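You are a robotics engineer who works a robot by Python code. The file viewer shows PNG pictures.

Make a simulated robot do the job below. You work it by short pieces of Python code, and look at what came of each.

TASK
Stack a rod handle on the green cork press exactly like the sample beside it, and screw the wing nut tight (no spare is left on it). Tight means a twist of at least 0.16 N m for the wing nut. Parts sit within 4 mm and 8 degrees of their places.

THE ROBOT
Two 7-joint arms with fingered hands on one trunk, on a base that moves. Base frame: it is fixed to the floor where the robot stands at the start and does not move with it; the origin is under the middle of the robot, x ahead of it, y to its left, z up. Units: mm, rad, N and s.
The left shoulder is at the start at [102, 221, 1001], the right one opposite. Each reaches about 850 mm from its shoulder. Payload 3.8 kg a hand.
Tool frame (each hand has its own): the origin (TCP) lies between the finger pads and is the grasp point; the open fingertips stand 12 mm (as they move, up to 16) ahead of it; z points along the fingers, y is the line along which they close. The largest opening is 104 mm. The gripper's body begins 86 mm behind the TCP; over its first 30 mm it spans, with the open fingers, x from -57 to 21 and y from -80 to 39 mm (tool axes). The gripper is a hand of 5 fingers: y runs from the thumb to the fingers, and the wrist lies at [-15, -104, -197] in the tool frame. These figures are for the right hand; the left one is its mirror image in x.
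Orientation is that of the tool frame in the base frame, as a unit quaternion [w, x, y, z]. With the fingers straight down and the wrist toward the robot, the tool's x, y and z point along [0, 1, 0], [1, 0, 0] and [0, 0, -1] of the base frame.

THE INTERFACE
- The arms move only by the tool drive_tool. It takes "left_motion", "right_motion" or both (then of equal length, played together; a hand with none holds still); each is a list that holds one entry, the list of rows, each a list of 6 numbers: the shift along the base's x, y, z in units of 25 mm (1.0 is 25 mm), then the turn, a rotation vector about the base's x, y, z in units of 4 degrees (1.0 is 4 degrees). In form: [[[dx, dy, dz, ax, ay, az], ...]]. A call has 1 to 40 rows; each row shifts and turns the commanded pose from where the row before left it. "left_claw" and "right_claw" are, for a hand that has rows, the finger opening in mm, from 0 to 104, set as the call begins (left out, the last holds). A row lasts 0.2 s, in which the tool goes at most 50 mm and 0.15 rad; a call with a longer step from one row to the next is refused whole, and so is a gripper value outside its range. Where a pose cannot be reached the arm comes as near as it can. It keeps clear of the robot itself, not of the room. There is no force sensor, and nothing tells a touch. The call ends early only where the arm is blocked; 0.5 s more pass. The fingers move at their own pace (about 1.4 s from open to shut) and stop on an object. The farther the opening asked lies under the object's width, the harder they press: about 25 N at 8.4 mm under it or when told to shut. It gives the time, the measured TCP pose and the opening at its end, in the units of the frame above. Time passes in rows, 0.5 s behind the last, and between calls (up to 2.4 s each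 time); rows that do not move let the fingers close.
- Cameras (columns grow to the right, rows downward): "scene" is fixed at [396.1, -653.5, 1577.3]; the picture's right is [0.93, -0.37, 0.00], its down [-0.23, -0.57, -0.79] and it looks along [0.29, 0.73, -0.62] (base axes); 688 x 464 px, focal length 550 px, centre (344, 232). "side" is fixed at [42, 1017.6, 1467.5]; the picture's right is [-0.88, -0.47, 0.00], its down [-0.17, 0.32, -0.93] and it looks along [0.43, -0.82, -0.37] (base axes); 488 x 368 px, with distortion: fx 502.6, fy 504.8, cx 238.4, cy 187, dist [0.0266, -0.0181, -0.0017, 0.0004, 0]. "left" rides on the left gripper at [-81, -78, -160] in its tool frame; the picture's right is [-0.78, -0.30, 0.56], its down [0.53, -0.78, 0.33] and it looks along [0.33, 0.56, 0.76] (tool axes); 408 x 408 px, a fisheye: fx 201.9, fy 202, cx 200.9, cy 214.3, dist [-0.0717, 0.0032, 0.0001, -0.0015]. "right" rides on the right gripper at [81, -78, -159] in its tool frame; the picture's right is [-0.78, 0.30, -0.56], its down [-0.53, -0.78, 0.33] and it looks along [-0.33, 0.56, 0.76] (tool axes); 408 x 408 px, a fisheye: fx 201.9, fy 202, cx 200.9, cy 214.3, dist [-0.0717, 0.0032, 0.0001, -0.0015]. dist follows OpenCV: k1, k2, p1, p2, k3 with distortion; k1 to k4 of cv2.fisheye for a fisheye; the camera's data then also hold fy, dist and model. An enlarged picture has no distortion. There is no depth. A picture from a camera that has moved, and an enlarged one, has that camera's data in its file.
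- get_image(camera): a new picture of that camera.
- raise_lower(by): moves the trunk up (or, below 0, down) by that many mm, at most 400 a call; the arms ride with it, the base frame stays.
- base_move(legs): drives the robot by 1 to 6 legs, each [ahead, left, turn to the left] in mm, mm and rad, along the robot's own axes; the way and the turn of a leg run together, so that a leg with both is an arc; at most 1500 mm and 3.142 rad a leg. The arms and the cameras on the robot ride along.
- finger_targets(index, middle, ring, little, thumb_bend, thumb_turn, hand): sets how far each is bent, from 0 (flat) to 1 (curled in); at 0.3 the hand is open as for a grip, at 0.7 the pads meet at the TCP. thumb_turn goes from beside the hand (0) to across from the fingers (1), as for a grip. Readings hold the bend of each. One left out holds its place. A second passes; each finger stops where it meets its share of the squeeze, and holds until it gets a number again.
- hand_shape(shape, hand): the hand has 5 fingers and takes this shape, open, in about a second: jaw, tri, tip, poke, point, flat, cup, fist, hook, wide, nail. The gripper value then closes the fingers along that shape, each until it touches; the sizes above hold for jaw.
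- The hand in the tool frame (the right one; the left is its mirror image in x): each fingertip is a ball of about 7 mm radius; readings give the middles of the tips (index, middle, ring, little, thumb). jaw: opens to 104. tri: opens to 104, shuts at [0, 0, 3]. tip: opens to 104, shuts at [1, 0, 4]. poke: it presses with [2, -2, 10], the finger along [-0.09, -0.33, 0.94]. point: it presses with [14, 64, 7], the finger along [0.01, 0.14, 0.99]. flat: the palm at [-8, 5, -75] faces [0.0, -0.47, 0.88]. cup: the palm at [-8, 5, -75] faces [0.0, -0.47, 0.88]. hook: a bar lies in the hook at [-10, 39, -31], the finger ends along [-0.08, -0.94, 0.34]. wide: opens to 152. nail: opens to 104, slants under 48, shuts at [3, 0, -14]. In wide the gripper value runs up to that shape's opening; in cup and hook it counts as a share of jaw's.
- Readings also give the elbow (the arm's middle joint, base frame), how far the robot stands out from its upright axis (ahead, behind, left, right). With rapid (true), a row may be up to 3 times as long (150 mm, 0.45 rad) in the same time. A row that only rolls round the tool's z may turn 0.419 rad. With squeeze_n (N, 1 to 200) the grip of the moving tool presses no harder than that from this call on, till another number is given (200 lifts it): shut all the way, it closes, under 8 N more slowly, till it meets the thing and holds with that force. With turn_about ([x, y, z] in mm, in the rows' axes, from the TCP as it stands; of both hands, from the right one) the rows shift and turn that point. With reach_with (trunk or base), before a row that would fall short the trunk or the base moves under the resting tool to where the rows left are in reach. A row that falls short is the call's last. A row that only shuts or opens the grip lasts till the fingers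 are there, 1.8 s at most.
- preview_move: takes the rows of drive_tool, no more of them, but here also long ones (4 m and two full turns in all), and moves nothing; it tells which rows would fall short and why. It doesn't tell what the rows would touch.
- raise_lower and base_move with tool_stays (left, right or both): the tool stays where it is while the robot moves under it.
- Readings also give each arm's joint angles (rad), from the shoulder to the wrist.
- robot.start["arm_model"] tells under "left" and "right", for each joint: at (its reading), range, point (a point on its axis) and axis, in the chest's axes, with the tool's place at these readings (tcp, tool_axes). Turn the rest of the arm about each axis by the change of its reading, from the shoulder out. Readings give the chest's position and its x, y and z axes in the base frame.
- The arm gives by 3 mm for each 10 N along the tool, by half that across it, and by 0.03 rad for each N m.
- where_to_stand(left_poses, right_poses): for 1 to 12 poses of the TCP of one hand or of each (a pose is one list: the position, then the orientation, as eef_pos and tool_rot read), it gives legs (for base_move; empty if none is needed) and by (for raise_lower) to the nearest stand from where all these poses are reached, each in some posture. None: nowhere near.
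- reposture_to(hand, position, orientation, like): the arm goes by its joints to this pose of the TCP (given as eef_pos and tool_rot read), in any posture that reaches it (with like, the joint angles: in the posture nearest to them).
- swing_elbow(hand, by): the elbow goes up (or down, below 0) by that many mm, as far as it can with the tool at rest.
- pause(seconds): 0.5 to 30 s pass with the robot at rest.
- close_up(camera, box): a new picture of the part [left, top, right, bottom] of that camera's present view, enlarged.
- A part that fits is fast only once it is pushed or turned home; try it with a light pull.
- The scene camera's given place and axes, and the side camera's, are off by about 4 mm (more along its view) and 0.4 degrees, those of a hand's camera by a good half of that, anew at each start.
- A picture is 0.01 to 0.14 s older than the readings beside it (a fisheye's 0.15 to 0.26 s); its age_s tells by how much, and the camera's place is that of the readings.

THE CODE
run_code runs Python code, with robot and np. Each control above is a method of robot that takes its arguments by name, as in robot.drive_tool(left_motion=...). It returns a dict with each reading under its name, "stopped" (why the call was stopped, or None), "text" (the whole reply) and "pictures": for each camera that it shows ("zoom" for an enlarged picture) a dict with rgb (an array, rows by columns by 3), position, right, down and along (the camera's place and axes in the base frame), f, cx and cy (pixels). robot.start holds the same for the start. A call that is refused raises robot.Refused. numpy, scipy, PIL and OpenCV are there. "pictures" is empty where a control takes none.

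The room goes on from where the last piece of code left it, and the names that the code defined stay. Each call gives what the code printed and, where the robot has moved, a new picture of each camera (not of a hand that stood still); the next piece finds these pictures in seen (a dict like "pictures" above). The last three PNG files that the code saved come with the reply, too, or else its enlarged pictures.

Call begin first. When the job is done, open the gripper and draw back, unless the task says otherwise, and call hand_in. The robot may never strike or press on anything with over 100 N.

Request:
begin()

```text
The code runs in /workdir/runs/start0.
t: 0.0
left_eef_pos: [463.0, 169.8, 1195.6]
left_tool_rot: [0.0, 0.707, 0.707, 0.0]
left_width: 103.6
left_shape: jaw
left_bend: [0.3, 0.3, 0.3, 0.3, 0.3, 0.97]
left_fingertips: [[-5.9, 57.7, 3.1], [10.5, 58.8, 4.4], [28.3, 59.8, 0.6], [42.6, 57.6, -18.6], [-0.2, -58.1, 2.5]]
left_joint angles: [2.571, 0.745, -1.147, 1.632, 1.62, -2.011, 0.901]
left_elbow: [276.1, 400.6, 1155.7]
right_eef_pos: [420.0, -240.2, 1194.1]
right_tool_rot: [0.0, 0.707, 0.707, 0.0]
right_width: 103.6
right_shape: jaw
right_bend: [0.3, 0.3, 0.3, 0.3, 0.3, 0.97]
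right_fingertips: [[6.1, 58.4, 2.2], [-10.5, 59.0, 3.9], [-28.0, 58.4, 0.0], [-43.0, 57.5, -19.5], [0.1, -58.8, 2.6]]
right_joint angles: [0.426, 2.285, 0.796, 1.737, 2.171, -1.573, 0.627]
right_elbow: [105.6, -427.3, 1209.5]
trunk travel left (down, up): [-100.0, 356.0]
robot x, y, heading: [3.4, -1.5, -0.004]
stands out: [539.0, 316.0, 477.0, 508.0]
chest position: [63.8, -0.8, 1014.5]
chest axes: [[0.9459, 0.0, -0.3245], [0.0, 1.0, 0.0], [0.3245, 0.0, 0.9459]]
at 0 s; pictures: scene, right, left, side
```

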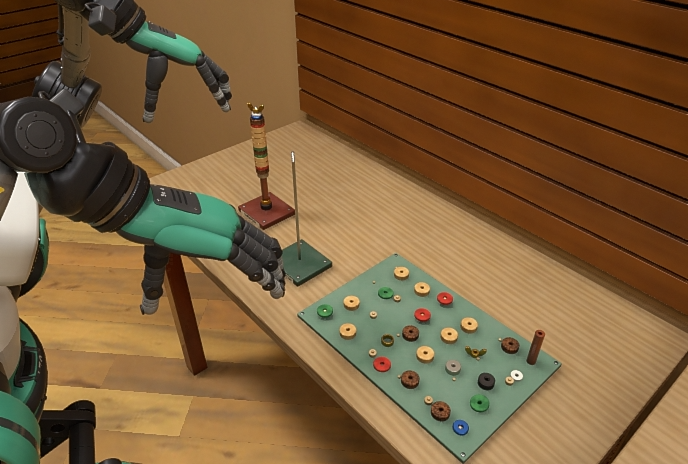

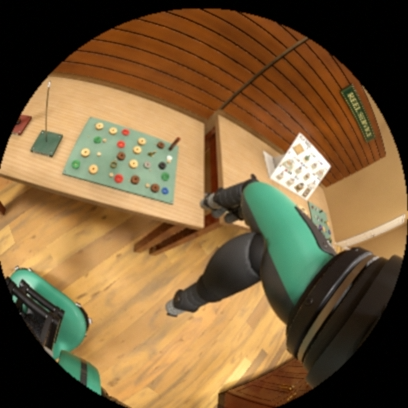

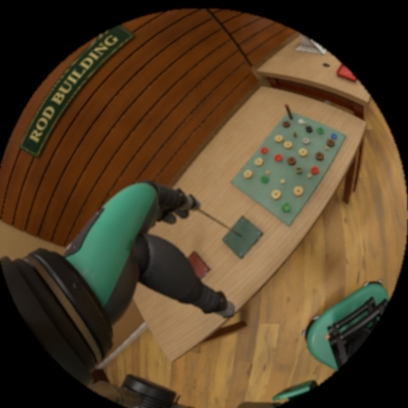

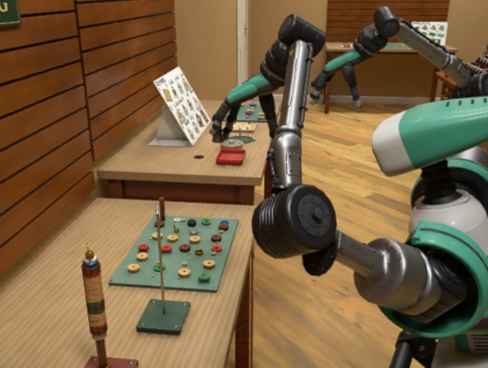

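```python
import json
print(robot.start.keys())
for k,v in robot.start['pictures'].items():
    print(k,{a:b for a,b in v.items() if a!='rgb'})
print(robot.start['arm_model'])
from PIL import Image
def save(p,name):
    Image.fromarray(np.asarray(p['rgb']).astype(np.uint8)).save(name)
z1=robot.close_up(camera='scene',box=[200,95,320,235])
z2=robot.close_up(camera='scene',box=[290,240,570,464])
z3=robot.close_up(camera='side',box=[40,235,160,368])
print(z1['text'])
print({a:b for a,b in z1['pictures']['zoom'].items() if a!='rgb'},z1['pictures']['zoom']['rgb'].shape)
```

```text
dict_keys(['stopped', 'text', 't', 'left_eef_pos', 'left_tool_rot', 'left_width', 'left_shape', 'left_bend', 'left_fingertips', 'left_joint angles', 'left_elbow', 'right_eef_pos', 'right_tool_rot', 'right_width', 'right_shape', 'right_bend', 'right_fingertips', 'right_joint angles', 'right_elbow', 'trunk travel left (down, up)', 'robot x, y, heading', 'stands out', 'chest position', 'chest axes', 'pictures', 'arm_model'])
scene {'position': array([ 396.1, -653.5, 1577.3]), 'right': array([ 0.9298, -0.3681,  0.    ]), 'down': array([-0.2267, -0.5726, -0.7879]), 'along': array([ 0.29  ,  0.7326, -0.6158]), 'f': 550.1, 'cx': 344.0, 'cy': 232.0, 'age_s': 0.099}
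right {'position': array([ 341.7, -158.9, 1352.4]), 'right': array([ 0.2967, -0.7749,  0.5581]), 'down': array([-0.7763, -0.5361, -0.3317]), 'along': array([ 0.5562, -0.3347, -0.7606]), 'f': 201.9, 'cx': 200.9, 'cy': 214.3, 'fy': 202.0, 'dist': array([-0.0717,  0.0032,  0.0001, -0.0015]), 'model': 'fisheye', 'age_s': 0.203}
left {'position': array([ 385.1,   91.8, 1354.2]), 'right': array([-0.2956, -0.7769, -0.5559]), 'down': array([-0.7779,  0.5335, -0.3321]), 'along': array([ 0.5545,  0.3343, -0.762 ]), 'f': 201.9, 'cx': 200.9, 'cy': 214.3, 'fy': 202.0, 'dist': array([-0.0717,  0.0032,  0.0001, -0.0015]), 'model': 'fisheye', 'age_s': 0.186}
side {'position': array([  42. , 1017.6, 1467.5]), 'right': array([-0.8842, -0.4671,  0.    ]), 'down': array([-0.1712,  0.324 , -0.9304]), 'along': array([ 0.4346, -0.8227, -0.3665]), 'f': 502.6, 'cx': 238.4, 'cy': 187.0, 'fy': 504.8, 'dist': array([ 0.0266, -0.0181, -0.0017,  0.0004,  0.    ]), 'model': 'radial', 'age_s': 0.048}
{'left': {'at': [2.57087, 0.74595, -1.14598, 1.63136, 1.61897, -2.0101, 0.90042], 'range': [[-1.15192, 2.96706], [-0.40143, 2.56563], [-2.56563, 2.56563], [0.03491, 2.51327], [-2.86234, 2.86234], [-2.00713, 2.00713], [-3.00197, 3.00197]], 'point': [[39.6, 152.1, 0.2], [39.6, 221.1, 0.2], [74.4, 280.6, 54.3], [155.1, 399.5, 202.7], [162.9, 343.9, 296.2], [154.6, 185.8, 453.2], [200.2, 185.8, 422.4]], 'axis': [[0.0, -1.0, 0.0], [-0.8417, 0.0, 0.54], [-0.3966, -0.6786, -0.6182], [0.9179, -0.3027, -0.2566], [0.0369, 0.7091, -0.7042], [-0.4389, -0.6215, -0.6489], [-0.8283, -0.0001, 0.5604]], 'slides': [False, False, False, False, False, False, False], 'tcp': [317.4, 170.8, 300.5], 'tool_axes': [[-0.0003, 1.0, -0.0003], [0.946, 0.0004, 0.3242], [0.3242, -0.0002, -0.946]]}, 'right': {'at': [0.42534, 2.28376, 0.79674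, 1.7366, 2.17154, -1.57254, 0.62657], 'range': [[-1.15192, 2.96706], [-0.40143, 2.56563], [-2.56563, 2.56563], [0.03491, 2.51327], [-2.86234, 2.86234], [-2.00713, 2.00713], [-3.00197, 3.00197]], 'point': [[39.6, -152.1, 0.2], [39.6, -221.1, 0.2], [16.0, -287.4, 52.4], [-27.0, -428.1, 197.3], [14.6, -386.4, 289.0], [115.5, -255.7, 438.9], [161.0, -255.7, 408.1]], 'axis': [[0.0, -1.0, 0.0], [-0.9108, 0.0, -0.4129], [-0.2701, -0.7564, 0.5958], [-0.8696, 0.4573, 0.1863], [0.4523, 0.5861, 0.6722], [0.328, -0.8102, 0.4858], [0.8286, -0.0003, -0.5599]], 'slides': [False, False, False, False, False, False, False], 'tcp': [278.3, -240.7, 286.3], 'tool_axes': [[0.0004, 1.0, 0.0001], [0.9458, -0.0004, 0.3248], [0.3248, 0.0, -0.9458]]}}
3.31 times; it has an f, cx and cy of its own
{'position': array([ 396.1, -653.5, 1577.3]), 'right': array([ 0.9298, -0.3681,  0.    ]), 'down': array([-0.2267, -0.5726, -0.7879]), 'along': array([ 0.29  ,  0.7326, -0.6158]), 'f': 1823.3, 'cx': 622.4, 'cy': 454.1, 'age_s': 0.099} (464, 688, 3)
at 0 s; pictures: 002_zoom.png, 003_zoom.png, 004_zoom.png
```

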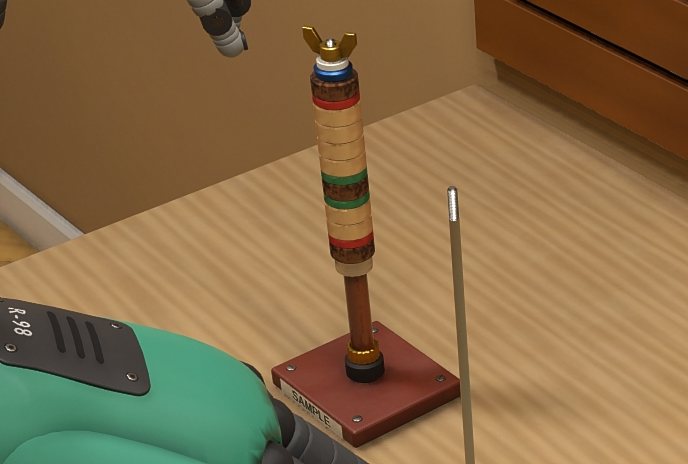

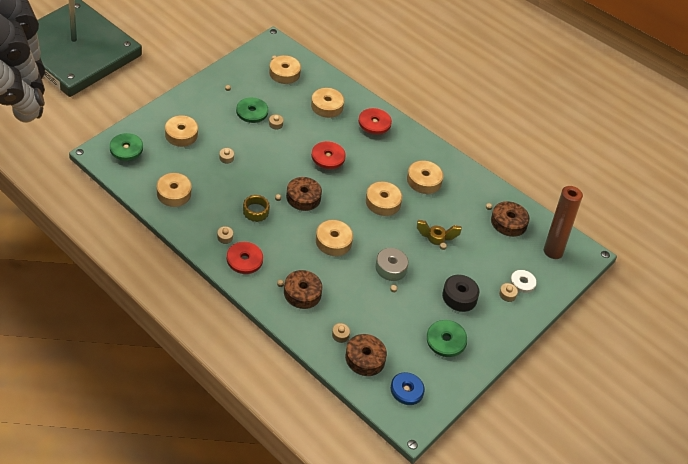

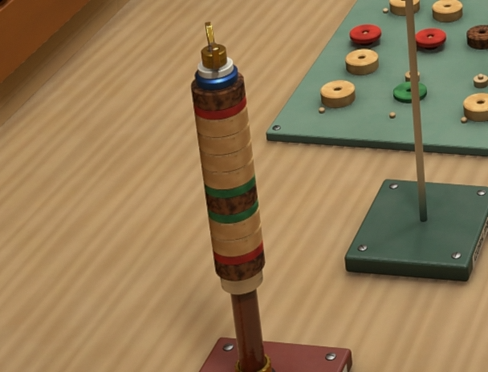

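```python
z1=robot.close_up(camera='scene',box=[230,98,290,156])
z2=robot.close_up(camera='scene',box=[235,145,295,225])
z3=robot.close_up(camera='side',box=[70,243,120,310])
print(z1['text'],z2['text'],z3['text'])
```

```text
8.00 times; it has an f, cx and cy of its own 5.80 times; it has an f, cx and cy of its own 5.59 times; it has an f, cx and cy of its own
at 0 s; pictures: 005_zoom.png, 006_zoom.png, 007_zoom.png
```

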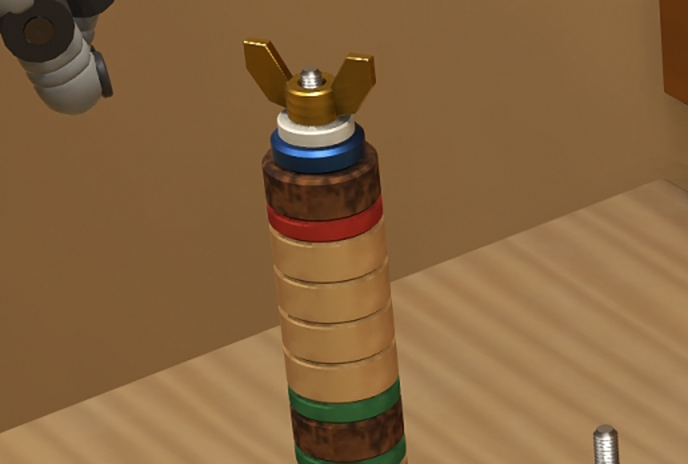

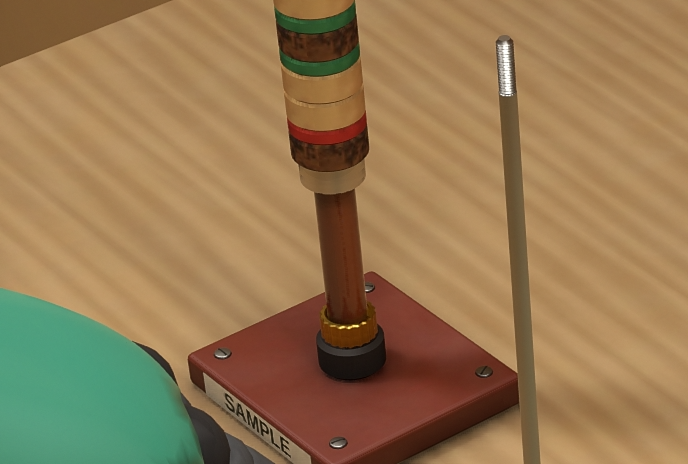

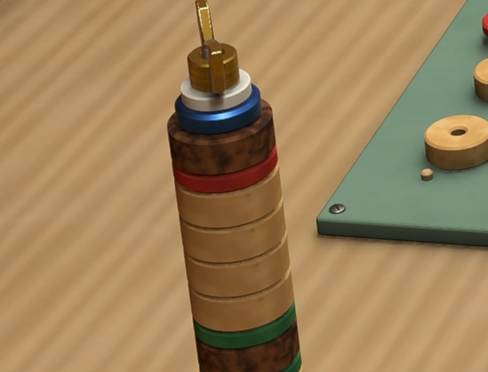

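```python
Z1=robot.close_up(camera='scene',box=[305,255,425,345])
Z2=robot.close_up(camera='scene',box=[435,315,565,405])
Z3=robot.close_up(camera='scene',box=[360,330,500,440])
```

```text
at 0 s; pictures: 008_zoom.png, 009_zoom.png, 010_zoom.png
```

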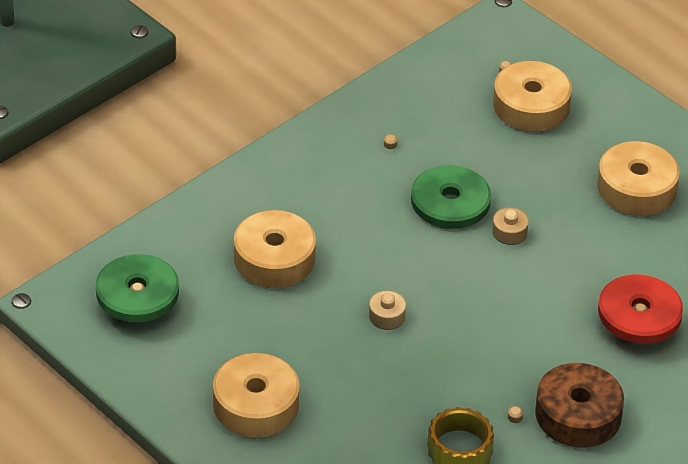

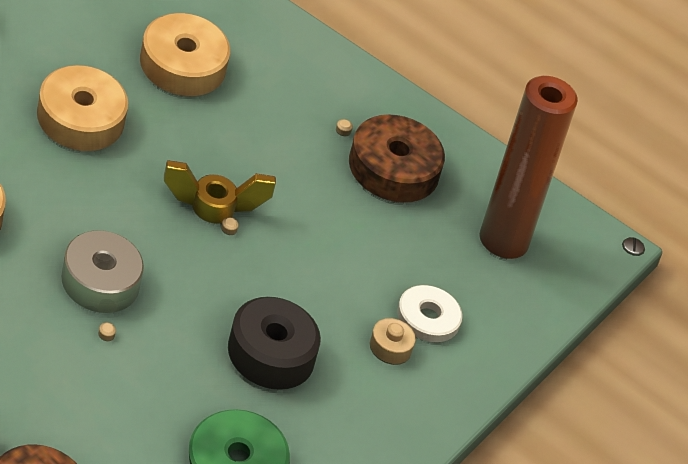

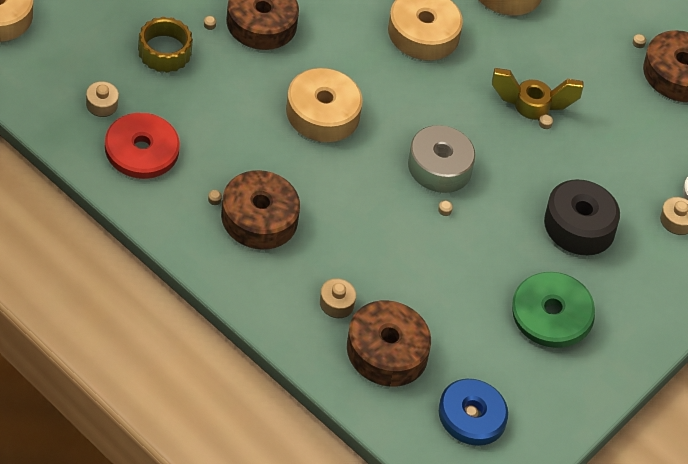

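```python
import time, cv2, os
from scipy.spatial.transform import Rotation as Rot
from scipy.optimize import least_squares
np.set_printoptions(precision=2,suppress=True,linewidth=160)
def camR(p): 
    R=np.array([p['right'],p['down'],p['along']],float).T
    U,S,Vt=np.linalg.svd(R); return U@Vt
def Kof(p): return np.array([[p['f'],0,p['cx']],[0,p.get('fy',p['f']),p['cy']],[0,0,1.]])
def proj(p,X):
    X=np.atleast_2d(np.array(X,float)); c=(X-np.array(p['position']))@camR(p)
    m=p.get('model')
    if m=='fisheye':
        r=np.hypot(c[:,0],c[:,1]); th=np.arctan2(r,c[:,2]); k=p['dist']
        td=th*(1+k[0]*th**2+k[1]*th**4+k[2]*th**6+k[3]*th**8)
        xy=c[:,:2]*(td/np.maximum(r,1e-9))[:,None]
    else:
        xy=c[:,:2]/c[:,2:3]
        if m=='radial':
            k1,k2,p1,p2,k3=p['dist']; x,y=xy.T; r2=x*x+y*y; g=1+k1*r2+k2*r2**2+k3*r2**3
            xy=np.c_[x*g+2*p1*x*y+p2*(r2+2*x*x),y*g+p1*(r2+2*y*y)+2*p2*x*y]
    return xy*[p['f'],p.get('fy',p['f'])]+[p['cx'],p['cy']]
def ray(p,uv):
    uv=np.array(uv,float).reshape(1,1,2); m=p.get('model')
    if m=='fisheye':
        x=(uv[0,0]-[p['cx'],p['cy']])/[p['f'],p['fy']]; td=np.linalg.norm(x); k=p['dist']; th=td
        for _ in range(30):
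            f=th*(1+k[0]*th**2+k[1]*th**4+k[2]*th**6+k[3]*th**8)-td
            th-=f/(1+3*k[0]*th**2+5*k[1]*th**4+7*k[2]*th**6+9*k[3]*th**8)
        d=np.r_[x/max(td,1e-9)*np.sin(th),np.cos(th)]
    elif m=='radial':
        d=np.r_[cv2.undistortPoints(uv,Kof(p),np.array(p['dist']))[0,0],1]
    else: d=np.r_[(uv[0,0]-[p['cx'],p['cy']])/[p['f'],p.get('fy',p['f'])],1]
    d=camR(p)@d; return np.array(p['position'],float),d/np.linalg.norm(d)
def onz(p,uv,z):
    o,d=ray(p,uv); return o+d*(z-o[2])/d[2]
def tri(obs):
    A=np.zeros((3,3));b=np.zeros(3);rs=[ray(p,uv) for p,uv in obs]
    for o,d in rs:
        M=np.eye(3)-np.outer(d,d);A+=M;b+=M@o
    X=np.linalg.solve(A,b)
    return X,[round(float(np.linalg.norm(np.cross(X-o,d))),2) for o,d in rs]
def zoom(cam,box): return robot.close_up(camera=cam,box=[float(b) for b in box])['pictures']['zoom']
a=zoom('side',[120,190,220,345]); b=zoom('scene',[262,145,342,290]); c=zoom('side',[105,205,245,300])
```

```text
at 0 s; pictures: 011_zoom.png, 012_zoom.png, 013_zoom.png
```

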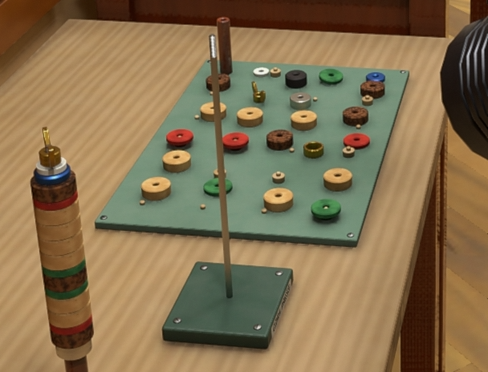

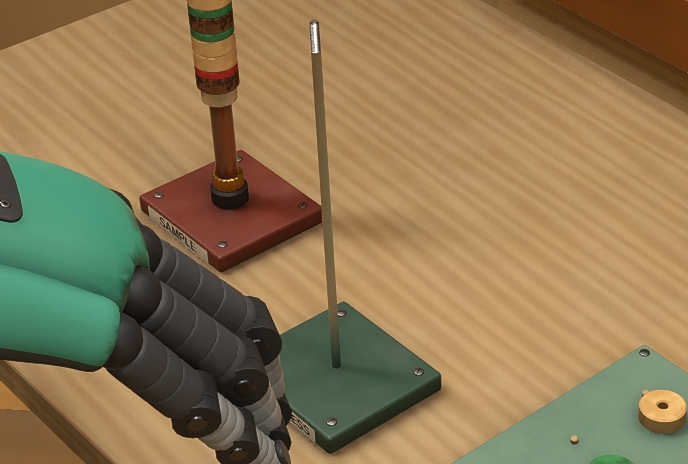

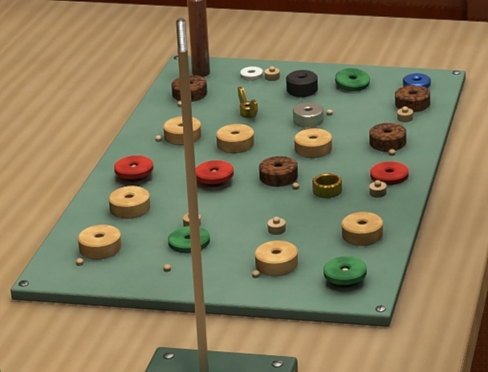

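```python
zm=z2_mat=zoom('scene',[290,240,570,464])
print('rod tip',tri([(a,(212.5,35)),(b,(314,20))]))
print('rod foot',tri([(a,(229.5,296)),(b,(336.5,366))]))
print('press screws',tri([(a,(204.5,268)),(b,(419,371.5))]),tri([(a,(274,272.5)),(b,(332,421.5))]),tri([(a,(178,321)),(b,(341.5,313.5))]))
print('mat screws',tri([(c,(23.5,283)),(zm,(273,31))]),tri([(c,(380.5,308.5)),(zm,(80,152))]),tri([(c,(456.5,72.5)),(zm,(412.5,444))]),tri([(c,(176,58)),(zm,(605,254))]))
P0={'cork1':((100,235),(285,65)),'cork2':((129,195),(327,98.5)),'cork3':((276,251),(181,127)),'cork4':((362,221),(174,185.5)),'cork5':((182,123),(425,172.5)),'cork6':((235,131),(384,194.5)),'cork7':((313,136),(334.5,233.5)),
'red1':((133,163),(375,118.5)),'red2':((214,169),(328.5,152.5)),'red3':((389.5,169),(245,255.5)),
'green1':((345,267),(126.5,145)),'green2':((189,235),(252,108)),'green3':((352,76),(447,336.5)),
'burl1':((278,164),(304,190)),'burl2':((387.5,130),(303.5,285.5)),'burl3':((412.5,92),(366.5,351)),'burl4':((189,81),(511,214.5)),
'blue':((416.5,78),(408,386)),'white':((251,72),(524,280)),'black':((302,76),(461.5,287)),'silver':((308,109),(393,259)),'gold':((327,180),(256,204))}
P={}
for k,(u,v) in P0.items():
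    X,e=tri([(c,u),(zm,v)]);P[k]=X;print(k,X,e)
print('tube',tri([(a,(223,20)),(zm,(572,193))]))
print('sample top',tri([(z3['pictures']['zoom'],(212,45)),(z1['pictures']['zoom'],(310,72))]))
```

```text
rod tip (array([ 644.45,  243.71, 1048.85]), [1.42, 1.42])
rod foot (array([644.56, 242.31, 777.34]), [0.42, 0.42])
press screws (array([694.93, 215.34, 777.07]), [1.34, 1.34]) (array([626.27, 191.  , 777.21]), [1.56, 1.56]) (array([665.02, 295.49, 777.17]), [1.19, 1.19])
mat screws (array([852.03, 183.09, 771.27]), [1.08, 1.08]) (array([600.99,  89.98, 771.18]), [0.26, 0.26]) (array([ 741.42, -289.13,  769.53]), [0.16, 0.16]) (array([ 994.25, -195.65,  768.39]), [0.6, 0.6])
cork1 [833.01 117.22 782.95] [1.29, 1.29]
cork2 [851.03  57.69 782.78] [0.39, 0.39]
cork3 [700.13  74.76 782.81] [0.13, 0.13]
cork4 [665.66   7.09 783.1 ] [0.02, 0.02]
cork5 [889.22 -64.33 782.86] [0.36, 0.36]
cork6 [840.3  -73.48 782.58] [0.17, 0.17]
cork7 [776.64 -96.87 782.48] [0.18, 0.18]
red1 [880.83  14.37 783.59] [0.59, 0.59]
red2 [816.85  -9.06 783.12] [0.83, 0.83]
red3 [695.18 -85.62 776.74] [0.07, 0.07]
green1 [642.14  70.92 783.54] [0.22, 0.22]
green2 [778.07  78.22 777.12] [0.41, 0.41]
green3 [ 813.72 -221.78  777.95] [0.14, 0.14]
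burl1 [775.06 -41.32 782.31] [0.05, 0.05]
burl2 [ 726.21 -136.27  782.17] [0.18, 0.18]
burl3 [ 744.28 -211.65  781.75] [0.17, 0.17]
burl4 [ 934.36 -136.16  782.44] [0.34, 0.34]
blue [ 761.09 -248.55  776.43] [0.04, 0.04]
white [ 908.06 -195.32  772.81] [0.67, 0.67]
black [ 847.23 -188.8   784.85] [0.62, 0.62]
silver [ 810.04 -140.15  781.65] [0.87, 0.87]
gold [727.01 -39.45 780.9 ] [0.39, 0.39]
tube (array([ 952.14, -177.19,  845.96]), [0.99, 0.99])
sample top (array([ 627.69,  460.35, 1048.39]), [1.35, 1.35])
at 0 s; pictures: 014_zoom.png
```

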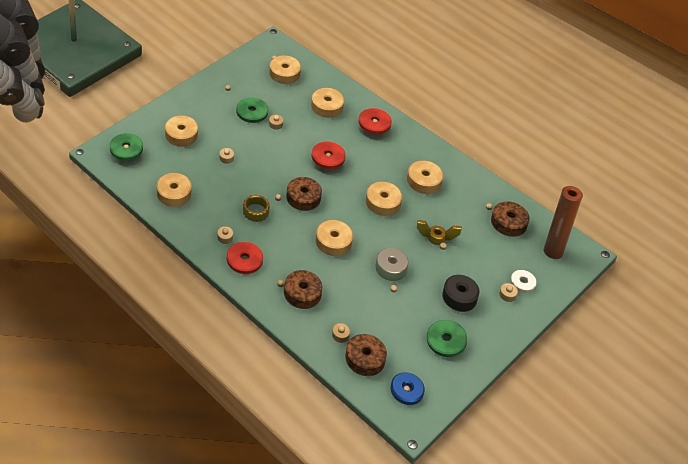

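```python
S=dict(robot.start)
def upd(r):
    for k,v in r.items():
        if k not in('pictures','text'): S[k]=v
    if r.get('stopped'): print('STOPPED:',r['stopped'])
    return r
def q2R(q): return Rot.from_quat([q[1],q[2],q[3],q[0]]).as_matrix()
def R2q(R):
    q=Rot.from_matrix(R).as_quat(); return [float(q[3]),float(q[0]),float(q[1]),float(q[2])]
def pose(h): return np.array(S[h+'_eef_pos'],float),q2R(S[h+'_tool_rot'])
def grip(h,w,sq=None,n=1):
    kw={h+'_motion':[[[0]*6]*n],h+'_claw':float(w)}
    if sq: kw['squeeze_n']=sq
    return upd(robot.drive_tool(**kw))
def montage(ims,name,cols=None):
    ims=[np.asarray(i['rgb'] if isinstance(i,dict) else i).astype(np.uint8) for i in ims]
    cols=cols or len(ims); H=max(i.shape[0] for i in ims); W=max(i.shape[1] for i in ims)
    rows=(len(ims)+cols-1)//cols; M=np.zeros((rows*H,cols*W,3),np.uint8)
    for k,i in enumerate(ims): M[(k//cols)*H:(k//cols)*H+i.shape[0],(k%cols)*W:(k%cols)*W+i.shape[1]]=i
    Image.fromarray(M).save(name)
for sh in ['tip','tri','nail']:
    r=upd(robot.hand_shape(shape=sh,hand='right'))
    r=grip('right',32,n=3)
    print(sh,r['right_width'],r['right_fingertips'],r['right_bend'])
    montage([zoom('scene',[100,170,320,330]),zoom('right',[130,170,290,330]),zoom('side',[300,40,380,120])],f'shape_{sh}.png')
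print(r['text']); print(r['pictures'].keys())
```

```text
tip 31.8 [[0.1, 23.0, 4.4], [-9.1, -3.3, -47.1], [-25.5, -7.2, -56.3], [-36.5, -7.7, -62.2], [0.1, -23.9, 3.1]] [0.57, 0.93, 0.95, 0.96, 0.58, 1.0]
tri 32.4 [[8.9, 23.4, 4.2], [-8.3, 22.8, 3.2], [-25.7, -7.2, -54.7], [-36.6, -8.7, -62.3], [0.2, -22.8, 3.0]] [0.57, 0.58, 0.95, 0.96, 0.57, 1.0]
nail 31.5 [[1.9, 22.9, -14.3], [-9.0, -4.2, -47.2], [-25.7, -7.2, -54.7], [-35.1, -7.8, -60.8], [1.9, -24.1, -15.5]] [0.7, 0.93, 0.95, 0.96, 0.5, 1.0]
t: 9.3
left_eef_pos: [463.0, 169.7, 1195.6]
left_tool_rot: [0.0, 0.707, 0.707, 0.0]
left_width: 103.6
left_shape: jaw
left_bend: [0.3, 0.3, 0.3, 0.3, 0.3, 0.97]
left_fingertips: [[-5.9, 57.7, 3.1], [10.5, 58.8, 4.4], [28.3, 59.8, 0.6], [42.6, 57.6, -18.6], [-0.2, -58.1, 2.5]]
left_joint angles: [2.571, 0.745, -1.147, 1.632, 1.62, -2.011, 0.901]
left_elbow: [276.1, 400.6, 1155.7]
right_eef_pos: [420.0, -240.3, 1194.1]
right_tool_rot: [0.0, 0.707, 0.707, 0.0]
right_width: 31.5
right_shape: nail
right_bend: [0.7, 0.93, 0.95, 0.96, 0.5, 1.0]
right_fingertips: [[1.9, 22.9, -14.3], [-9.0, -4.2, -47.2], [-25.7, -7.2, -54.7], [-35.1, -7.8, -60.8], [1.9, -24.1, -15.5]]
right_joint angles: [0.426, 2.285, 0.796, 1.737, 2.171, -1.573, 0.627]
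right_elbow: [105.6, -427.3, 1209.5]
right joints allow a turn about the tool's z of: [1.047, -1.92]
trunk travel left (down, up): [-100.0, 356.0]
robot x, y, heading: [3.4, -1.5, -0.004]
stands out: [538.0, 316.0, 477.0, 508.0]
chest position: [63.8, -0.8, 1014.5]
chest axes: [[0.9459, 0.0, -0.3245], [0.0, 1.0, 0.0], [0.3245, 0.0, 0.9459]]
dict_keys([])
at 9 s; pictures: scene, right, side
```

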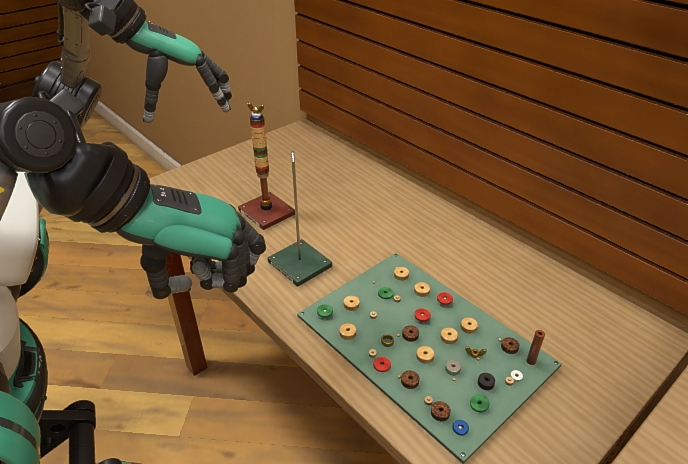

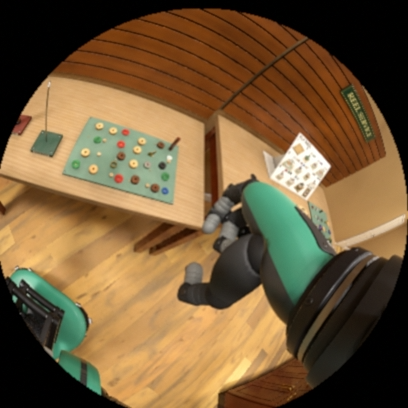

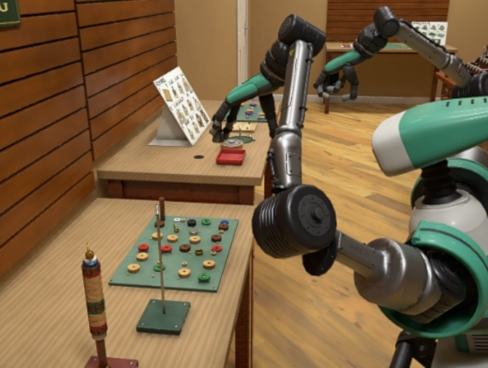

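View /workdir/runs/start0/shape_tip.png

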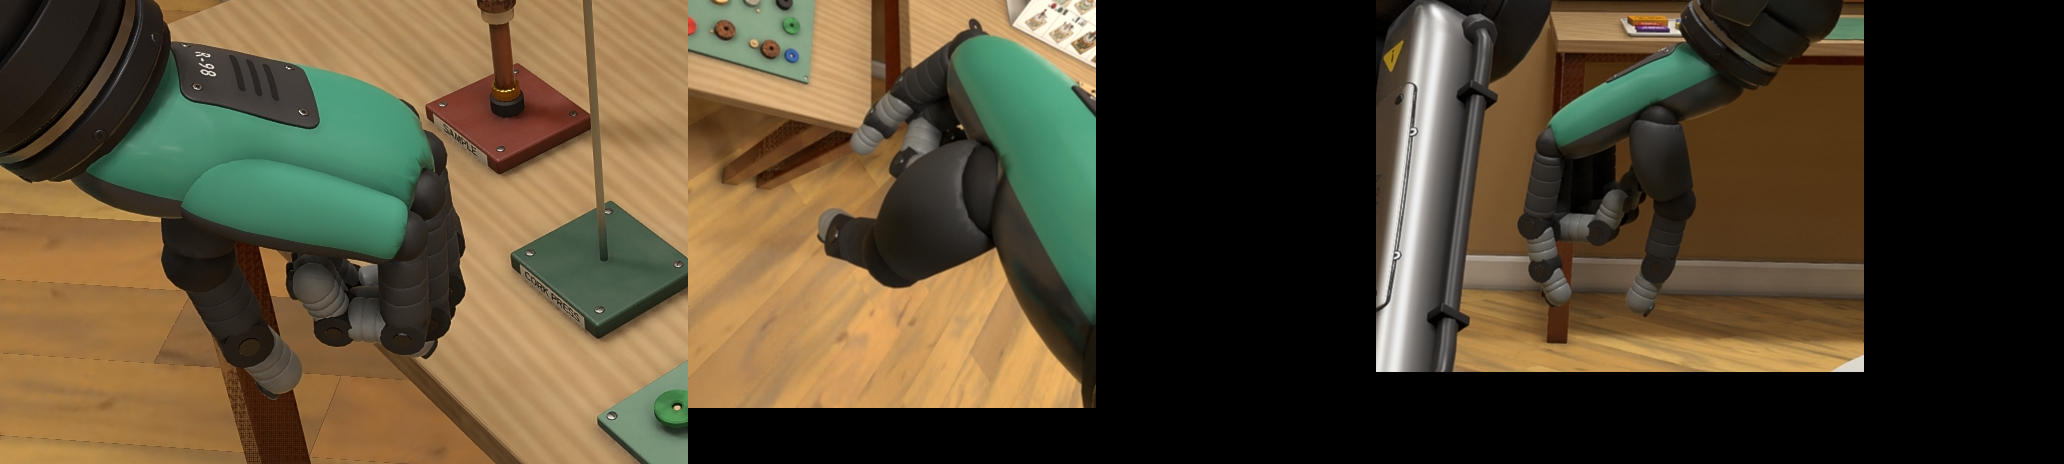

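View /workdir/runs/start0/shape_tri.png

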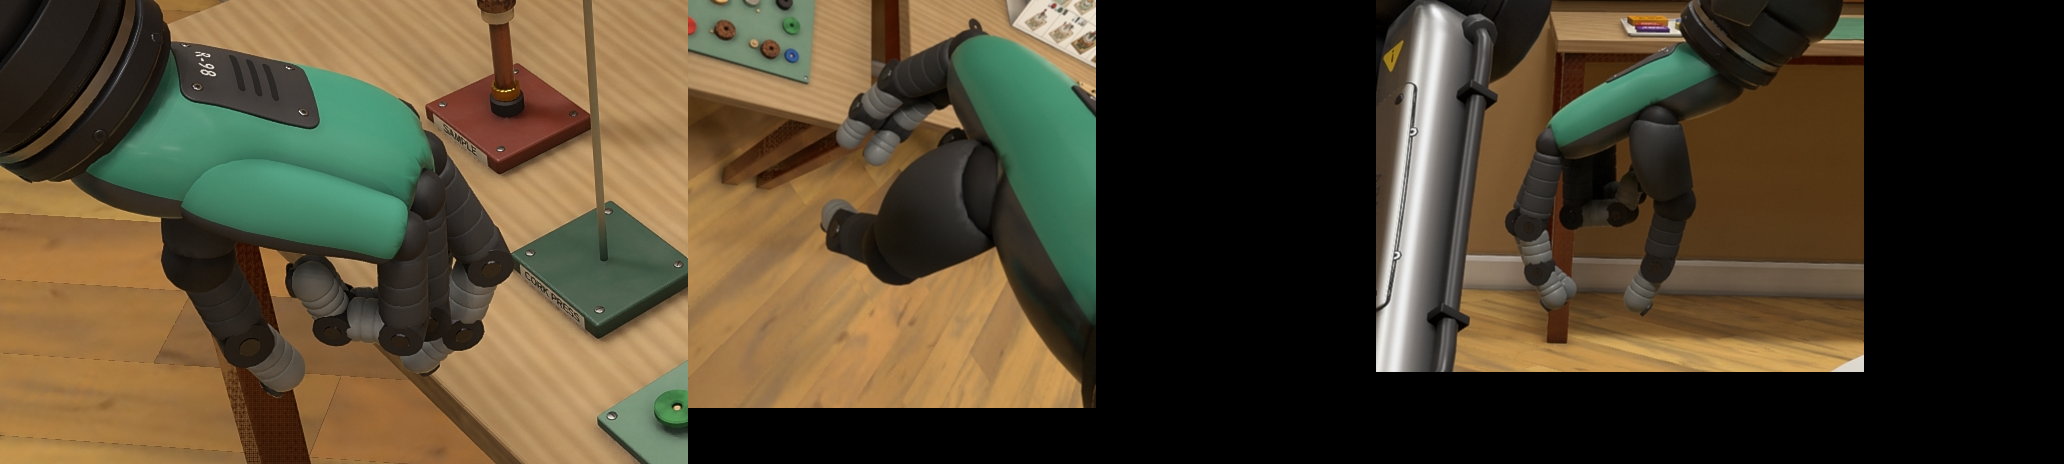

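```python
print(os.getcwd(), os.listdir('.'))
```

```text
/workdir/runs/start0 ['now.json', '.link', 'shape_nail.png', 'shape_tip.png', '.new', 'shape_tri.png', '.mark', '.shown', 'printed.txt', 'pics']
at 9 s; pictures: none, as the robot has not moved
```

```python
sc=seen['scene']
th0=np.arctan2(183.09-89.98,852.03-600.99); th1=np.arctan2(741.42-600.99,89.98+289.13)
TH=(th0+th1)/2; print(np.degrees([th0,th1]))
U=np.array([np.cos(TH),np.sin(TH),0]);V=np.array([-np.sin(TH),np.cos(TH),0]);Z=np.array([0,0,1.])
uv=lambda X:np.array([X@U,X@V,X[2]])
for px in [(230,297),(408,463),(300,121),(152,179),(600,463),(687,343)]:
    print(px,uv(onz(sc,px,763)))
ROD=np.array([644.5,243.2,1049.]);print('rod',uv(ROD))
for k in P: print(k,uv(P[k]))
AM=robot.start['arm_model']
def fk(h,q,full=False):
    m=AM[h];R=np.eye(3);t=np.zeros(3);pts=[]
    for i in range(7):
        p=np.array(m['point'][i]);a=np.array(m['axis'][i]);a=a/np.linalg.norm(a)
        pts.append(R@p+t)
        Ri=Rot.from_rotvec(a*(q[i]-m['at'][i])).as_matrix()
        t=t+R@(p-Ri@p);R=R@Ri
    out=(R@np.array(m['tcp'])+t,R@np.array(m['tool_axes']).T)
    return out+(np.array(pts),) if full else out
def chest(): return np.array(S['chest position']),np.array(S['chest axes']).T
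c0,Rc=chest();p,R=fk('right',S['right_joint angles']);print(c0+Rc@p,Rc@R)
def ik(h,p,R,c0,Rc,q0):
    pl=Rc.T@(p-c0);Rl=Rc.T@R;rg=np.array(AM[h]['range']);mid=rg.mean(1);hw=(rg[:,1]-rg[:,0])/2
    def f(q):
        a,b=fk(h,q);return np.r_[a-pl,200*Rot.from_matrix(b@Rl.T).as_rotvec(),0.3*((q-mid)/hw)**3,0.1*(q-q0)]
    s=least_squares(f,np.clip(q0,rg[:,0]+1e-3,rg[:,1]-1e-3),bounds=(rg[:,0],rg[:,1]));return s.x,np.linalg.norm(s.fun[:6])
def Rt(yaw,tilt=0,pitch=0):
    # yaw (deg, base frame) of the closing line; tilt: lean to the robot's right; pitch: lean of wrist toward robot
    R0=np.array([[0,1,0],[1,0,0],[0,0,-1.]]).T
    return Rot.from_euler('z',yaw,degrees=True).as_matrix()@Rot.from_euler('x',tilt,degrees=True).as_matrix()@Rot.from_euler('y',-pitch,degrees=True).as_matrix()@R0
print(Rt(0,25))
```

```text
[20.35 20.33]
(230, 297) [516.16  19.74 763.  ]
(408, 463) [ 522.99 -478.61  763.  ]
(300, 121) [1124.8   554.38  763.  ]
(152, 179) [606.63 551.96 763.  ]
(600, 463) [ 746.32 -679.25  763.  ]
(687, 343) [1097.87 -669.52  763.  ]
rod [ 688.85    4.04 1049.  ]
cork1 [ 821.83 -179.6   782.95]
cork2 [ 818.02 -241.69  782.78]
cork3 [ 682.47 -173.24  782.81]
cork4 [ 626.62 -224.7   783.1 ]
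cork5 [ 811.43 -369.37  782.86]
cork6 [ 762.38 -360.95  782.58]
cork7 [ 694.56 -360.76  782.48]
red1 [ 830.91 -292.66  783.59]
red2 [ 762.78 -292.39  783.12]
red3 [ 622.09 -321.89  776.74]
green1 [ 626.75 -156.68  783.54]
green2 [ 756.75 -197.07  777.12]
green3 [ 685.91 -490.76  777.95]
burl1 [ 712.38 -308.11  782.31]
burl2 [ 633.58 -380.18  782.17]
burl3 [ 624.32 -457.13  781.75]
burl4 [ 828.79 -452.41  782.44]
blue [ 627.26 -497.57  776.43]
white [ 783.57 -498.74  772.81]
black [ 728.8  -471.48  784.85]
silver [ 710.83 -412.94  781.65]
gold [ 667.98 -289.66  780.9 ]
[ 419.88 -241.55 1194.93] [[ 0.  1.  0.]
 [ 1. -0. -0.]
 [-0.  0. -1.]]
[[ 0.    1.    0.  ]
 [ 0.91  0.    0.42]
 [ 0.42  0.   -0.91]]
at 9 s; pictures: none, as the robot has not moved
```

```python
THd=np.degrees(TH)
def stand(u,v,hd,dz=0):
    Rz=Rot.from_euler('z',hd,degrees=True).as_matrix()
    return u*U+v*V+Rz@np.array([63.8,0,1014.5+dz]),Rz@Rc
q00=np.array(S['right_joint angles'])
tests={'rodtop':ROD+[0,0,25],'rodlow':ROD*[1,1,0]+[0,0,790],'tube':np.array([952,-177,835.]),'white':P['white'],'blue':P['blue'],'cork1':P['cork1'],'green1':P['green1'],'blueup':P['blue']+[0,0,150]}
for (u,v) in [(260,-60),(260,0),(300,0)]:
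  for dy in [0,25]:
    c1,R1=stand(u,v,THd);print('stand',u,v,'yaw',dy)
    for k,X in tests.items():
        q,e=ik('right',X,Rt(THd+dy,24),c1,R1,np.array([0.3,1.6,0.8,1.5,2,-1,0.5]))
        el=uv(c1+R1@fk('right',q,True)[2][3])
        print('  ',k,q,round(e,1),el.round())
```

```text
stand 260 -60 yaw 0
   rodtop [-0.41  2.57  1.57  2.02  1.75 -1.25  1.7 ] 2.7 [ 537. -415. 1195.]
   rodlow [-0.59  2.57  0.55  2.42  2.86  0.59  0.01] 92.0 [ 578. -427. 1135.]
   tube [ 0.55  1.33  0.01  1.58  1.69 -1.14  0.11] 0.0 [ 406. -565.  940.]
   white [-0.04  1.21  0.49  1.73  1.65 -1.06  0.05] 0.0 [ 354. -559.  909.]
   blue [-0.42  0.69  1.08  2.13  1.58 -1.38 -0.06] 0.0 [ 230. -488.  840.]
   cork1 [-0.32  2.57  0.23  2.09  2.86  0.13  0.06] 22.1 [ 535. -434. 1183.]
   green1 [-1.15  1.87  1.35  2.51  1.12 -0.97  1.45] 59.7 [ 476. -551. 1005.]
   blueup [-0.36  0.97  1.38  2.09  1.79 -1.62  0.2 ] 0.0 [ 275. -538.  890.]
stand 260 -60 yaw 25
   rodtop [-0.36  2.5   1.42  1.95  2.06 -0.98  1.08] 0.0 [ 525. -431. 1193.]
   rodlow [-0.55  2.57  0.63  2.29  2.86  0.22 -0.19] 54.5 [ 573. -426. 1144.]
   tube [-0.63  1.85  0.79  1.24  2.5  -1.14 -0.63] 0.0 [ 456. -556. 1043.]
   white [ 0.52  1.22  0.    1.43  1.86 -1.35 -0.46] 0.0 [ 409. -556.  910.]
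   blue [-0.39  0.91  0.99  1.91  1.83 -1.51 -0.45] 0.0 [ 269. -527.  871.]
   cork1 [-0.71  2.19  0.8   1.9   1.98 -0.44  0.34] 0.0 [ 533. -507. 1078.]
   green1 [-1.15  1.71  1.29  2.51  1.39 -0.72  0.78] 24.1 [ 431. -566. 1000.]
   blueup [-0.32  1.13  1.26  1.87  2.01 -1.73 -0.18] 0.0 [ 308. -557.  917.]
stand 260 0 yaw 0
   rodtop [-0.16  2.4   1.32  2.12  1.92 -1.12  1.55] 0.0 [ 477. -398. 1205.]
   rodlow [-0.35  2.57  0.36  2.49  2.86  0.51  0.08] 68.1 [ 541. -371. 1179.]
   tube [ 0.7   1.28 -0.04  1.36  1.7  -1.25 -0.07] 0.0 [ 419. -500.  933.]
   white [ 0.06  1.24  0.44  1.51  1.74 -1.13 -0.14] 0.0 [ 365. -501.  914.]
   blue [-0.39  0.78  1.11  1.91  1.65 -1.42 -0.2 ] 0.0 [ 245. -445.  851.]
   cork1 [-0.22  2.57  0.11  2.09  2.86  0.08  0.04] 2.0 [ 516. -377. 1196.]
   green1 [-1.15  1.5   1.3   2.51  1.34 -0.81  0.99] 56.9 [ 371. -514.  995.]
   blueup [-0.37  1.02  1.4   1.87  1.8  -1.66  0.04] 0.0 [ 283. -485.  901.]
stand 260 0 yaw 25
   rodtop [-0.29  2.32  1.34  2.03  2.14 -1.    0.94] 0.0 [ 495. -415. 1177.]
   rodlow [-0.36  2.57  0.46  2.36  2.86  0.17 -0.15] 29.2 [ 542. -369. 1180.]
   tube [-0.79  1.92  0.89  0.94  2.59 -1.29 -0.8 ] 0.0 [ 479. -488. 1038.]
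   white [ 0.73  1.2  -0.11  1.16  1.85 -1.48 -0.62] 0.0 [ 430. -492.  914.]
   blue [-0.37  1.    1.    1.67  1.88 -1.58 -0.59] 0.0 [ 285. -480.  886.]
   cork1 [-0.67  2.05  0.75  1.87  2.14 -0.52  0.07] 0.0 [ 502. -471. 1066.]
   green1 [-1.15  1.44  1.29  2.51  1.61 -0.74  0.41] 17.2 [ 353. -514.  993.]
   blueup [-0.33  1.19  1.27  1.64  2.   -1.8  -0.35] 0.0 [ 318. -503.  932.]
stand 300 0 yaw 0
   rodtop [-0.06  2.37  1.33  2.21  1.99 -1.13  1.61] 0.0 [ 495. -405. 1211.]
   rodlow [-0.35  2.57  0.36  2.51  2.86  0.45  0.09] 73.4 [ 580. -371. 1180.]
   tube [ 0.1   1.34  0.48  1.51  1.8  -1.2  -0.07] 0.0 [ 415. -509.  944.]
   white [-0.13  1.11  0.7   1.64  1.67 -1.22 -0.13] 0.0 [ 371. -491.  890.]
   blue [-0.46  0.67  1.21  1.97  1.68 -1.47 -0.25] 0.0 [ 259. -425.  846.]
   cork1 [-0.4   1.92  0.51  2.25  1.13 -0.55  1.35] 0.0 [ 497. -490. 1070.]
   green1 [-1.15  1.4   1.27  2.51  1.53 -0.8   0.76] 82.3 [ 381. -514.  991.]
   blueup [-0.45  0.93  1.52  1.93  1.85 -1.71  0.01] 0.0 [ 296. -473.  894.]
stand 300 0 yaw 25
   rodtop [-0.21  2.28  1.34  2.14  2.17 -1.    1.02] 0.0 [ 516. -425. 1179.]
   rodlow [-0.29  2.57  0.42  2.49  2.86  0.25 -0.14] 30.6 [ 570. -370. 1190.]
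   tube [-0.51  1.76  0.69  1.16  2.49 -1.27 -0.74] 0.0 [ 471. -504. 1034.]
   white [ 0.25  1.29  0.25  1.33  1.97 -1.41 -0.62] 0.0 [ 424. -504.  926.]
   blue [-0.46  0.89  1.12  1.75  1.88 -1.63 -0.62] 0.0 [ 295. -465.  879.]
   cork1 [-0.52  1.95  0.62  2.03  2.01 -0.51  0.18] 0.0 [ 511. -486. 1066.]
   green1 [-1.15  1.37  1.26  2.51  1.77 -0.78  0.23] 41.8 [ 372. -513.  990.]
   blueup [-0.44  1.1   1.42  1.71  2.03 -1.85 -0.35] 0.0 [ 330. -494.  922.]
at 9 s; pictures: none, as the robot has not moved
```

```python
rg=np.array(AM['right']['range'])
def margin(q): return np.min(np.minimum(q-rg[:,0],rg[:,1]-q))
for (u,v) in [(120,-60),(120,0),(160,-60),(160,0),(160,60),(200,0),(200,60)]:
    c1,R1=stand(u,v,THd);print('stand',u,v)
    for k,X in tests.items():
        out=[]
        for dy in [-15,0,15,30,45,60]:
            q,e=ik('right',X,Rt(THd+dy,24),c1,R1,np.array([0.,1.6,0.6,1.5,2,-1,0.3]))
            out.append('%3d:%4.2f/%2.0f'%(dy,margin(q),e))
        print('  %8s'%k,' '.join(out))
```

```text
stand 120 -60
    rodtop -15:0.00/42   0:0.00/29  15:0.00/23  30:0.00/26  45:0.00/36  60:0.00/52
    rodlow -15:0.00/30   0:0.00/13  15:0.00/ 4  30:0.00/ 4  45:0.00/15  60:0.00/32
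      tube -15:0.36/ 0   0:0.17/ 0  15:0.00/ 4  30:0.00/29  45:0.00/52  60:0.01/74
     white -15:0.45/ 0   0:0.25/ 0  15:0.05/ 0  30:0.00/10  45:0.00/31  60:0.00/50
      blue -15:0.57/ 0   0:0.73/ 0  15:0.83/ 0  30:0.44/ 0  45:0.27/ 0  60:0.21/ 0
     cork1 -15:0.09/ 0   0:0.09/ 0  15:0.09/ 0  30:0.03/ 0  45:0.00/16  60:0.00/39
    green1 -15:0.14/ 0   0:0.20/ 0  15:0.30/ 0  30:0.41/ 0  45:0.37/ 0  60:0.26/ 0
    blueup -15:0.61/ 0   0:0.66/ 0  15:0.63/ 0  30:0.54/ 0  45:0.38/ 0  60:0.26/ 0
stand 120 0
    rodtop -15:0.00/ 5   0:0.01/ 0  15:0.04/ 0  30:0.02/ 0  45:0.00/ 8  60:0.00/26
    rodlow -15:0.00/ 0   0:0.06/ 0  15:0.08/ 0  30:0.08/ 0  45:0.05/ 0  60:0.00/ 0
      tube -15:0.22/ 0   0:0.00/ 2  15:0.00/27  30:0.00/51  45:0.00/74  60:0.00/95
     white -15:0.32/ 0   0:0.10/ 0  15:0.00/ 9  30:0.00/32  45:0.00/52  60:0.00/71
      blue -15:0.77/ 0   0:0.86/ 0  15:0.73/ 0  30:0.29/ 0  45:0.18/ 0  60:0.11/ 0
     cork1 -15:0.19/ 0   0:0.19/ 0  15:0.16/ 0  30:0.04/ 0  45:0.00/ 7  60:0.00/32
    green1 -15:0.12/ 0   0:0.20/ 0  15:0.32/ 0  30:0.45/ 0  45:0.44/ 0  60:0.32/ 0
    blueup -15:0.65/ 0   0:0.62/ 0  15:0.60/ 0  30:0.46/ 0  45:0.30/ 0  60:0.06/ 0
stand 160 -60
    rodtop -15:0.00/34   0:0.00/19  15:0.00/11  30:0.00/12  45:0.00/20  60:0.00/36
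    rodlow -15:0.00/24   0:0.00/ 5  15:0.00/ 0  30:0.00/ 0  45:0.00/ 0  60:0.00/14
      tube -15:0.55/ 0   0:0.35/ 0  15:0.15/ 0  30:0.00/ 6  45:0.00/29  60:0.02/50
     white -15:0.68/ 0   0:0.44/ 0  15:0.24/ 0  30:0.05/ 0  45:0.00/ 9  60:0.00/27
      blue -15:0.46/ 0   0:0.61/ 0  15:0.74/ 0  30:0.65/ 0  45:0.43/ 0  60:0.30/ 0
     cork1 -15:0.17/ 0   0:0.18/ 0  15:0.18/ 0  30:0.14/ 0  45:0.04/ 0  60:0.00/14
    green1 -15:0.01/ 0   0:0.06/ 0  15:0.15/ 0  30:0.27/ 0  45:0.41/ 0  60:0.35/ 0
    blueup -15:0.50/ 0   0:0.56/ 0  15:0.51/ 0  30:0.45/ 0  45:0.41/ 0  60:0.28/ 0
stand 160 0
    rodtop -15:0.00/ 0   0:0.07/ 0  15:0.10/ 0  30:0.10/ 0  45:0.05/ 0  60:0.00/ 7
    rodlow -15:0.03/ 0   0:0.10/ 0  15:0.14/ 0  30:0.13/ 0  45:0.12/ 0  60:0.06/ 0
      tube -15:0.44/ 0   0:0.21/ 0  15:0.00/ 6  30:0.00/30  45:0.02/52  60:0.03/73
     white -15:0.55/ 0   0:0.30/ 0  15:0.07/ 0  30:0.00/12  45:0.00/32  60:0.00/50
      blue -15:0.66/ 0   0:0.77/ 0  15:0.67/ 0  30:0.56/ 0  45:0.30/ 0  60:0.23/ 0
     cork1 -15:0.28/ 0   0:0.28/ 0  15:0.28/ 0  30:0.15/ 0  45:0.04/ 0  60:0.00/ 5
    green1 -15:0.00/ 5   0:0.06/ 0  15:0.17/ 0  30:0.30/ 0  45:0.44/ 0  60:0.42/ 0
    blueup -15:0.56/ 0   0:0.52/ 0  15:0.45/ 0  30:0.40/ 0  45:0.30/ 0  60:0.14/ 0
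stand 160 60
    rodtop -15:0.17/ 0   0:0.23/ 0  15:0.25/ 0  30:0.24/ 0  45:0.18/ 0  60:0.09/ 0
    rodlow -15:0.21/ 0   0:0.28/ 0  15:0.29/ 0  30:0.28/ 0  45:0.27/ 0  60:0.19/ 0
      tube -15:0.23/ 0   0:0.00/ 7  15:0.00/32  30:0.00/55  45:0.01/78  60:0.00/97
     white -15:0.35/ 0   0:0.07/ 0  15:0.00/15  30:0.00/37  45:0.00/57  60:0.00/75
      blue -15:0.82/ 0   0:0.72/ 0  15:0.61/ 0  30:0.28/ 0  45:0.16/ 0  60:0.00/ 0
     cork1 -15:0.37/ 0   0:0.38/ 0  15:0.28/ 0  30:0.15/ 0  45:0.03/ 0  60:0.00/ 4
    green1 -15:0.00/ 0   0:0.10/ 0  15:0.23/ 0  30:0.37/ 0  45:0.51/ 0  60:0.40/ 0
    blueup -15:0.55/ 0   0:0.48/ 0  15:0.42/ 0  30:0.34/ 0  45:0.14/ 0  60:0.00/ 7
stand 200 0
    rodtop -15:0.04/ 0   0:0.12/ 0  15:0.16/ 0  30:0.16/ 0  45:0.13/ 0  60:0.05/ 0
    rodlow -15:0.04/ 0   0:0.13/ 0  15:0.18/ 0  30:0.18/ 0  45:0.17/ 0  60:0.13/ 0
      tube -15:0.67/ 0   0:0.42/ 0  15:0.18/ 0  30:0.00/ 9  45:0.00/31  60:0.01/51
     white -15:1.03/ 0   0:0.82/ 0  15:0.21/ 0  30:0.05/ 0  45:0.00/12  60:0.00/29
      blue -15:0.56/ 0   0:0.69/ 0  15:0.60/ 0  30:0.50/ 0  45:0.42/ 0  60:0.36/ 0
     cork1 -15:0.37/ 0   0:0.37/ 0  15:0.38/ 0  30:0.26/ 0  45:0.15/ 0  60:0.05/ 0
    green1 -15:0.00/34   0:0.00/17  15:0.03/ 0  30:0.16/ 0  45:0.29/ 0  60:0.43/ 0
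    blueup -15:0.49/ 0   0:0.44/ 0  15:0.37/ 0  30:0.28/ 0  45:0.21/ 0  60:0.14/ 0
stand 200 60
    rodtop -15:0.21/ 0   0:0.28/ 0  15:0.32/ 0  30:0.31/ 0  45:0.27/ 0  60:0.19/ 0
    rodlow -15:0.12/ 0   0:0.16/ 0  15:0.24/ 0  30:0.33/ 0  45:0.33/ 0  60:0.27/ 0
      tube -15:0.49/ 0   0:0.19/ 0  15:0.00/12  30:0.02/36  45:0.01/58  60:0.05/77
     white -15:0.57/ 0   0:0.24/ 0  15:0.00/ 0  30:0.00/19  45:0.00/38  60:0.00/55
      blue -15:0.74/ 0   0:0.65/ 0  15:0.54/ 0  30:0.44/ 0  45:0.30/ 0  60:0.22/ 0
     cork1 -15:0.48/ 0   0:0.47/ 0  15:0.41/ 0  30:0.27/ 0  45:0.15/ 0  60:0.05/ 0
    green1 -15:0.00/27   0:0.00/ 5  15:0.10/ 0  30:0.23/ 0  45:0.36/ 0  60:0.49/ 0
    blueup -15:0.47/ 0   0:0.40/ 0  15:0.31/ 0  30:0.23/ 0  45:0.15/ 0  60:0.00/ 0
at 9 s; pictures: none, as the robot has not moved
```

```python
upd(robot.hand_shape(shape='tip',hand='right'))
r=grip('right',46)
t=180*U+50*V
r=upd(robot.base_move(legs=[[float(t[0]),float(t[1]),0],[0,0,float(TH)]]))
print(r['text'])
```

```text
t: 15.1
left_eef_pos: [525.3, 432.1, 1195.7]
left_tool_rot: [0.0, 0.571, 0.821, 0.0]
left_width: 103.6
left_shape: jaw
left_bend: [0.3, 0.3, 0.3, 0.3, 0.3, 0.97]
left_fingertips: [[-5.9, 57.7, 3.1], [10.5, 58.8, 4.4], [28.3, 59.8, 0.6], [42.6, 57.6, -18.6], [-0.2, -58.1, 2.5]]
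left_joint angles: [2.571, 0.745, -1.147, 1.632, 1.62, -2.011, 0.901]
left_elbow: [272.9, 580.2, 1153.7]
right_eef_pos: [630.8, 30.3, 1194.1]
right_tool_rot: [0.0, 0.57, 0.821, 0.001]
right_width: 46.2
right_shape: tip
right_bend: [0.52, 0.93, 0.95, 0.96, 0.53, 1.0]
right_fingertips: [[0.1, 29.4, 4.2], [-9.0, -4.2, -47.2], [-25.7, -7.2, -54.7], [-37.1, -8.1, -61.5], [0.1, -30.2, 3.2]]
right_joint angles: [0.426, 2.283, 0.796, 1.737, 2.171, -1.573, 0.627]
right_elbow: [396.3, -255.5, 1207.7]
trunk travel left (down, up): [-100.0, 356.0]
robot x, y, heading: [152.1, 112.4, 0.361]
stands out: [538.0, 350.0, 476.0, 509.0]
chest position: [213.1, 131.8, 1013.0]
chest axes: [[0.8864, 0.3303, -0.3243], [-0.3489, 0.9372, 0.0007], [0.3042, 0.1126, 0.9459]]
at 15 s; pictures: scene, right, left, side
```

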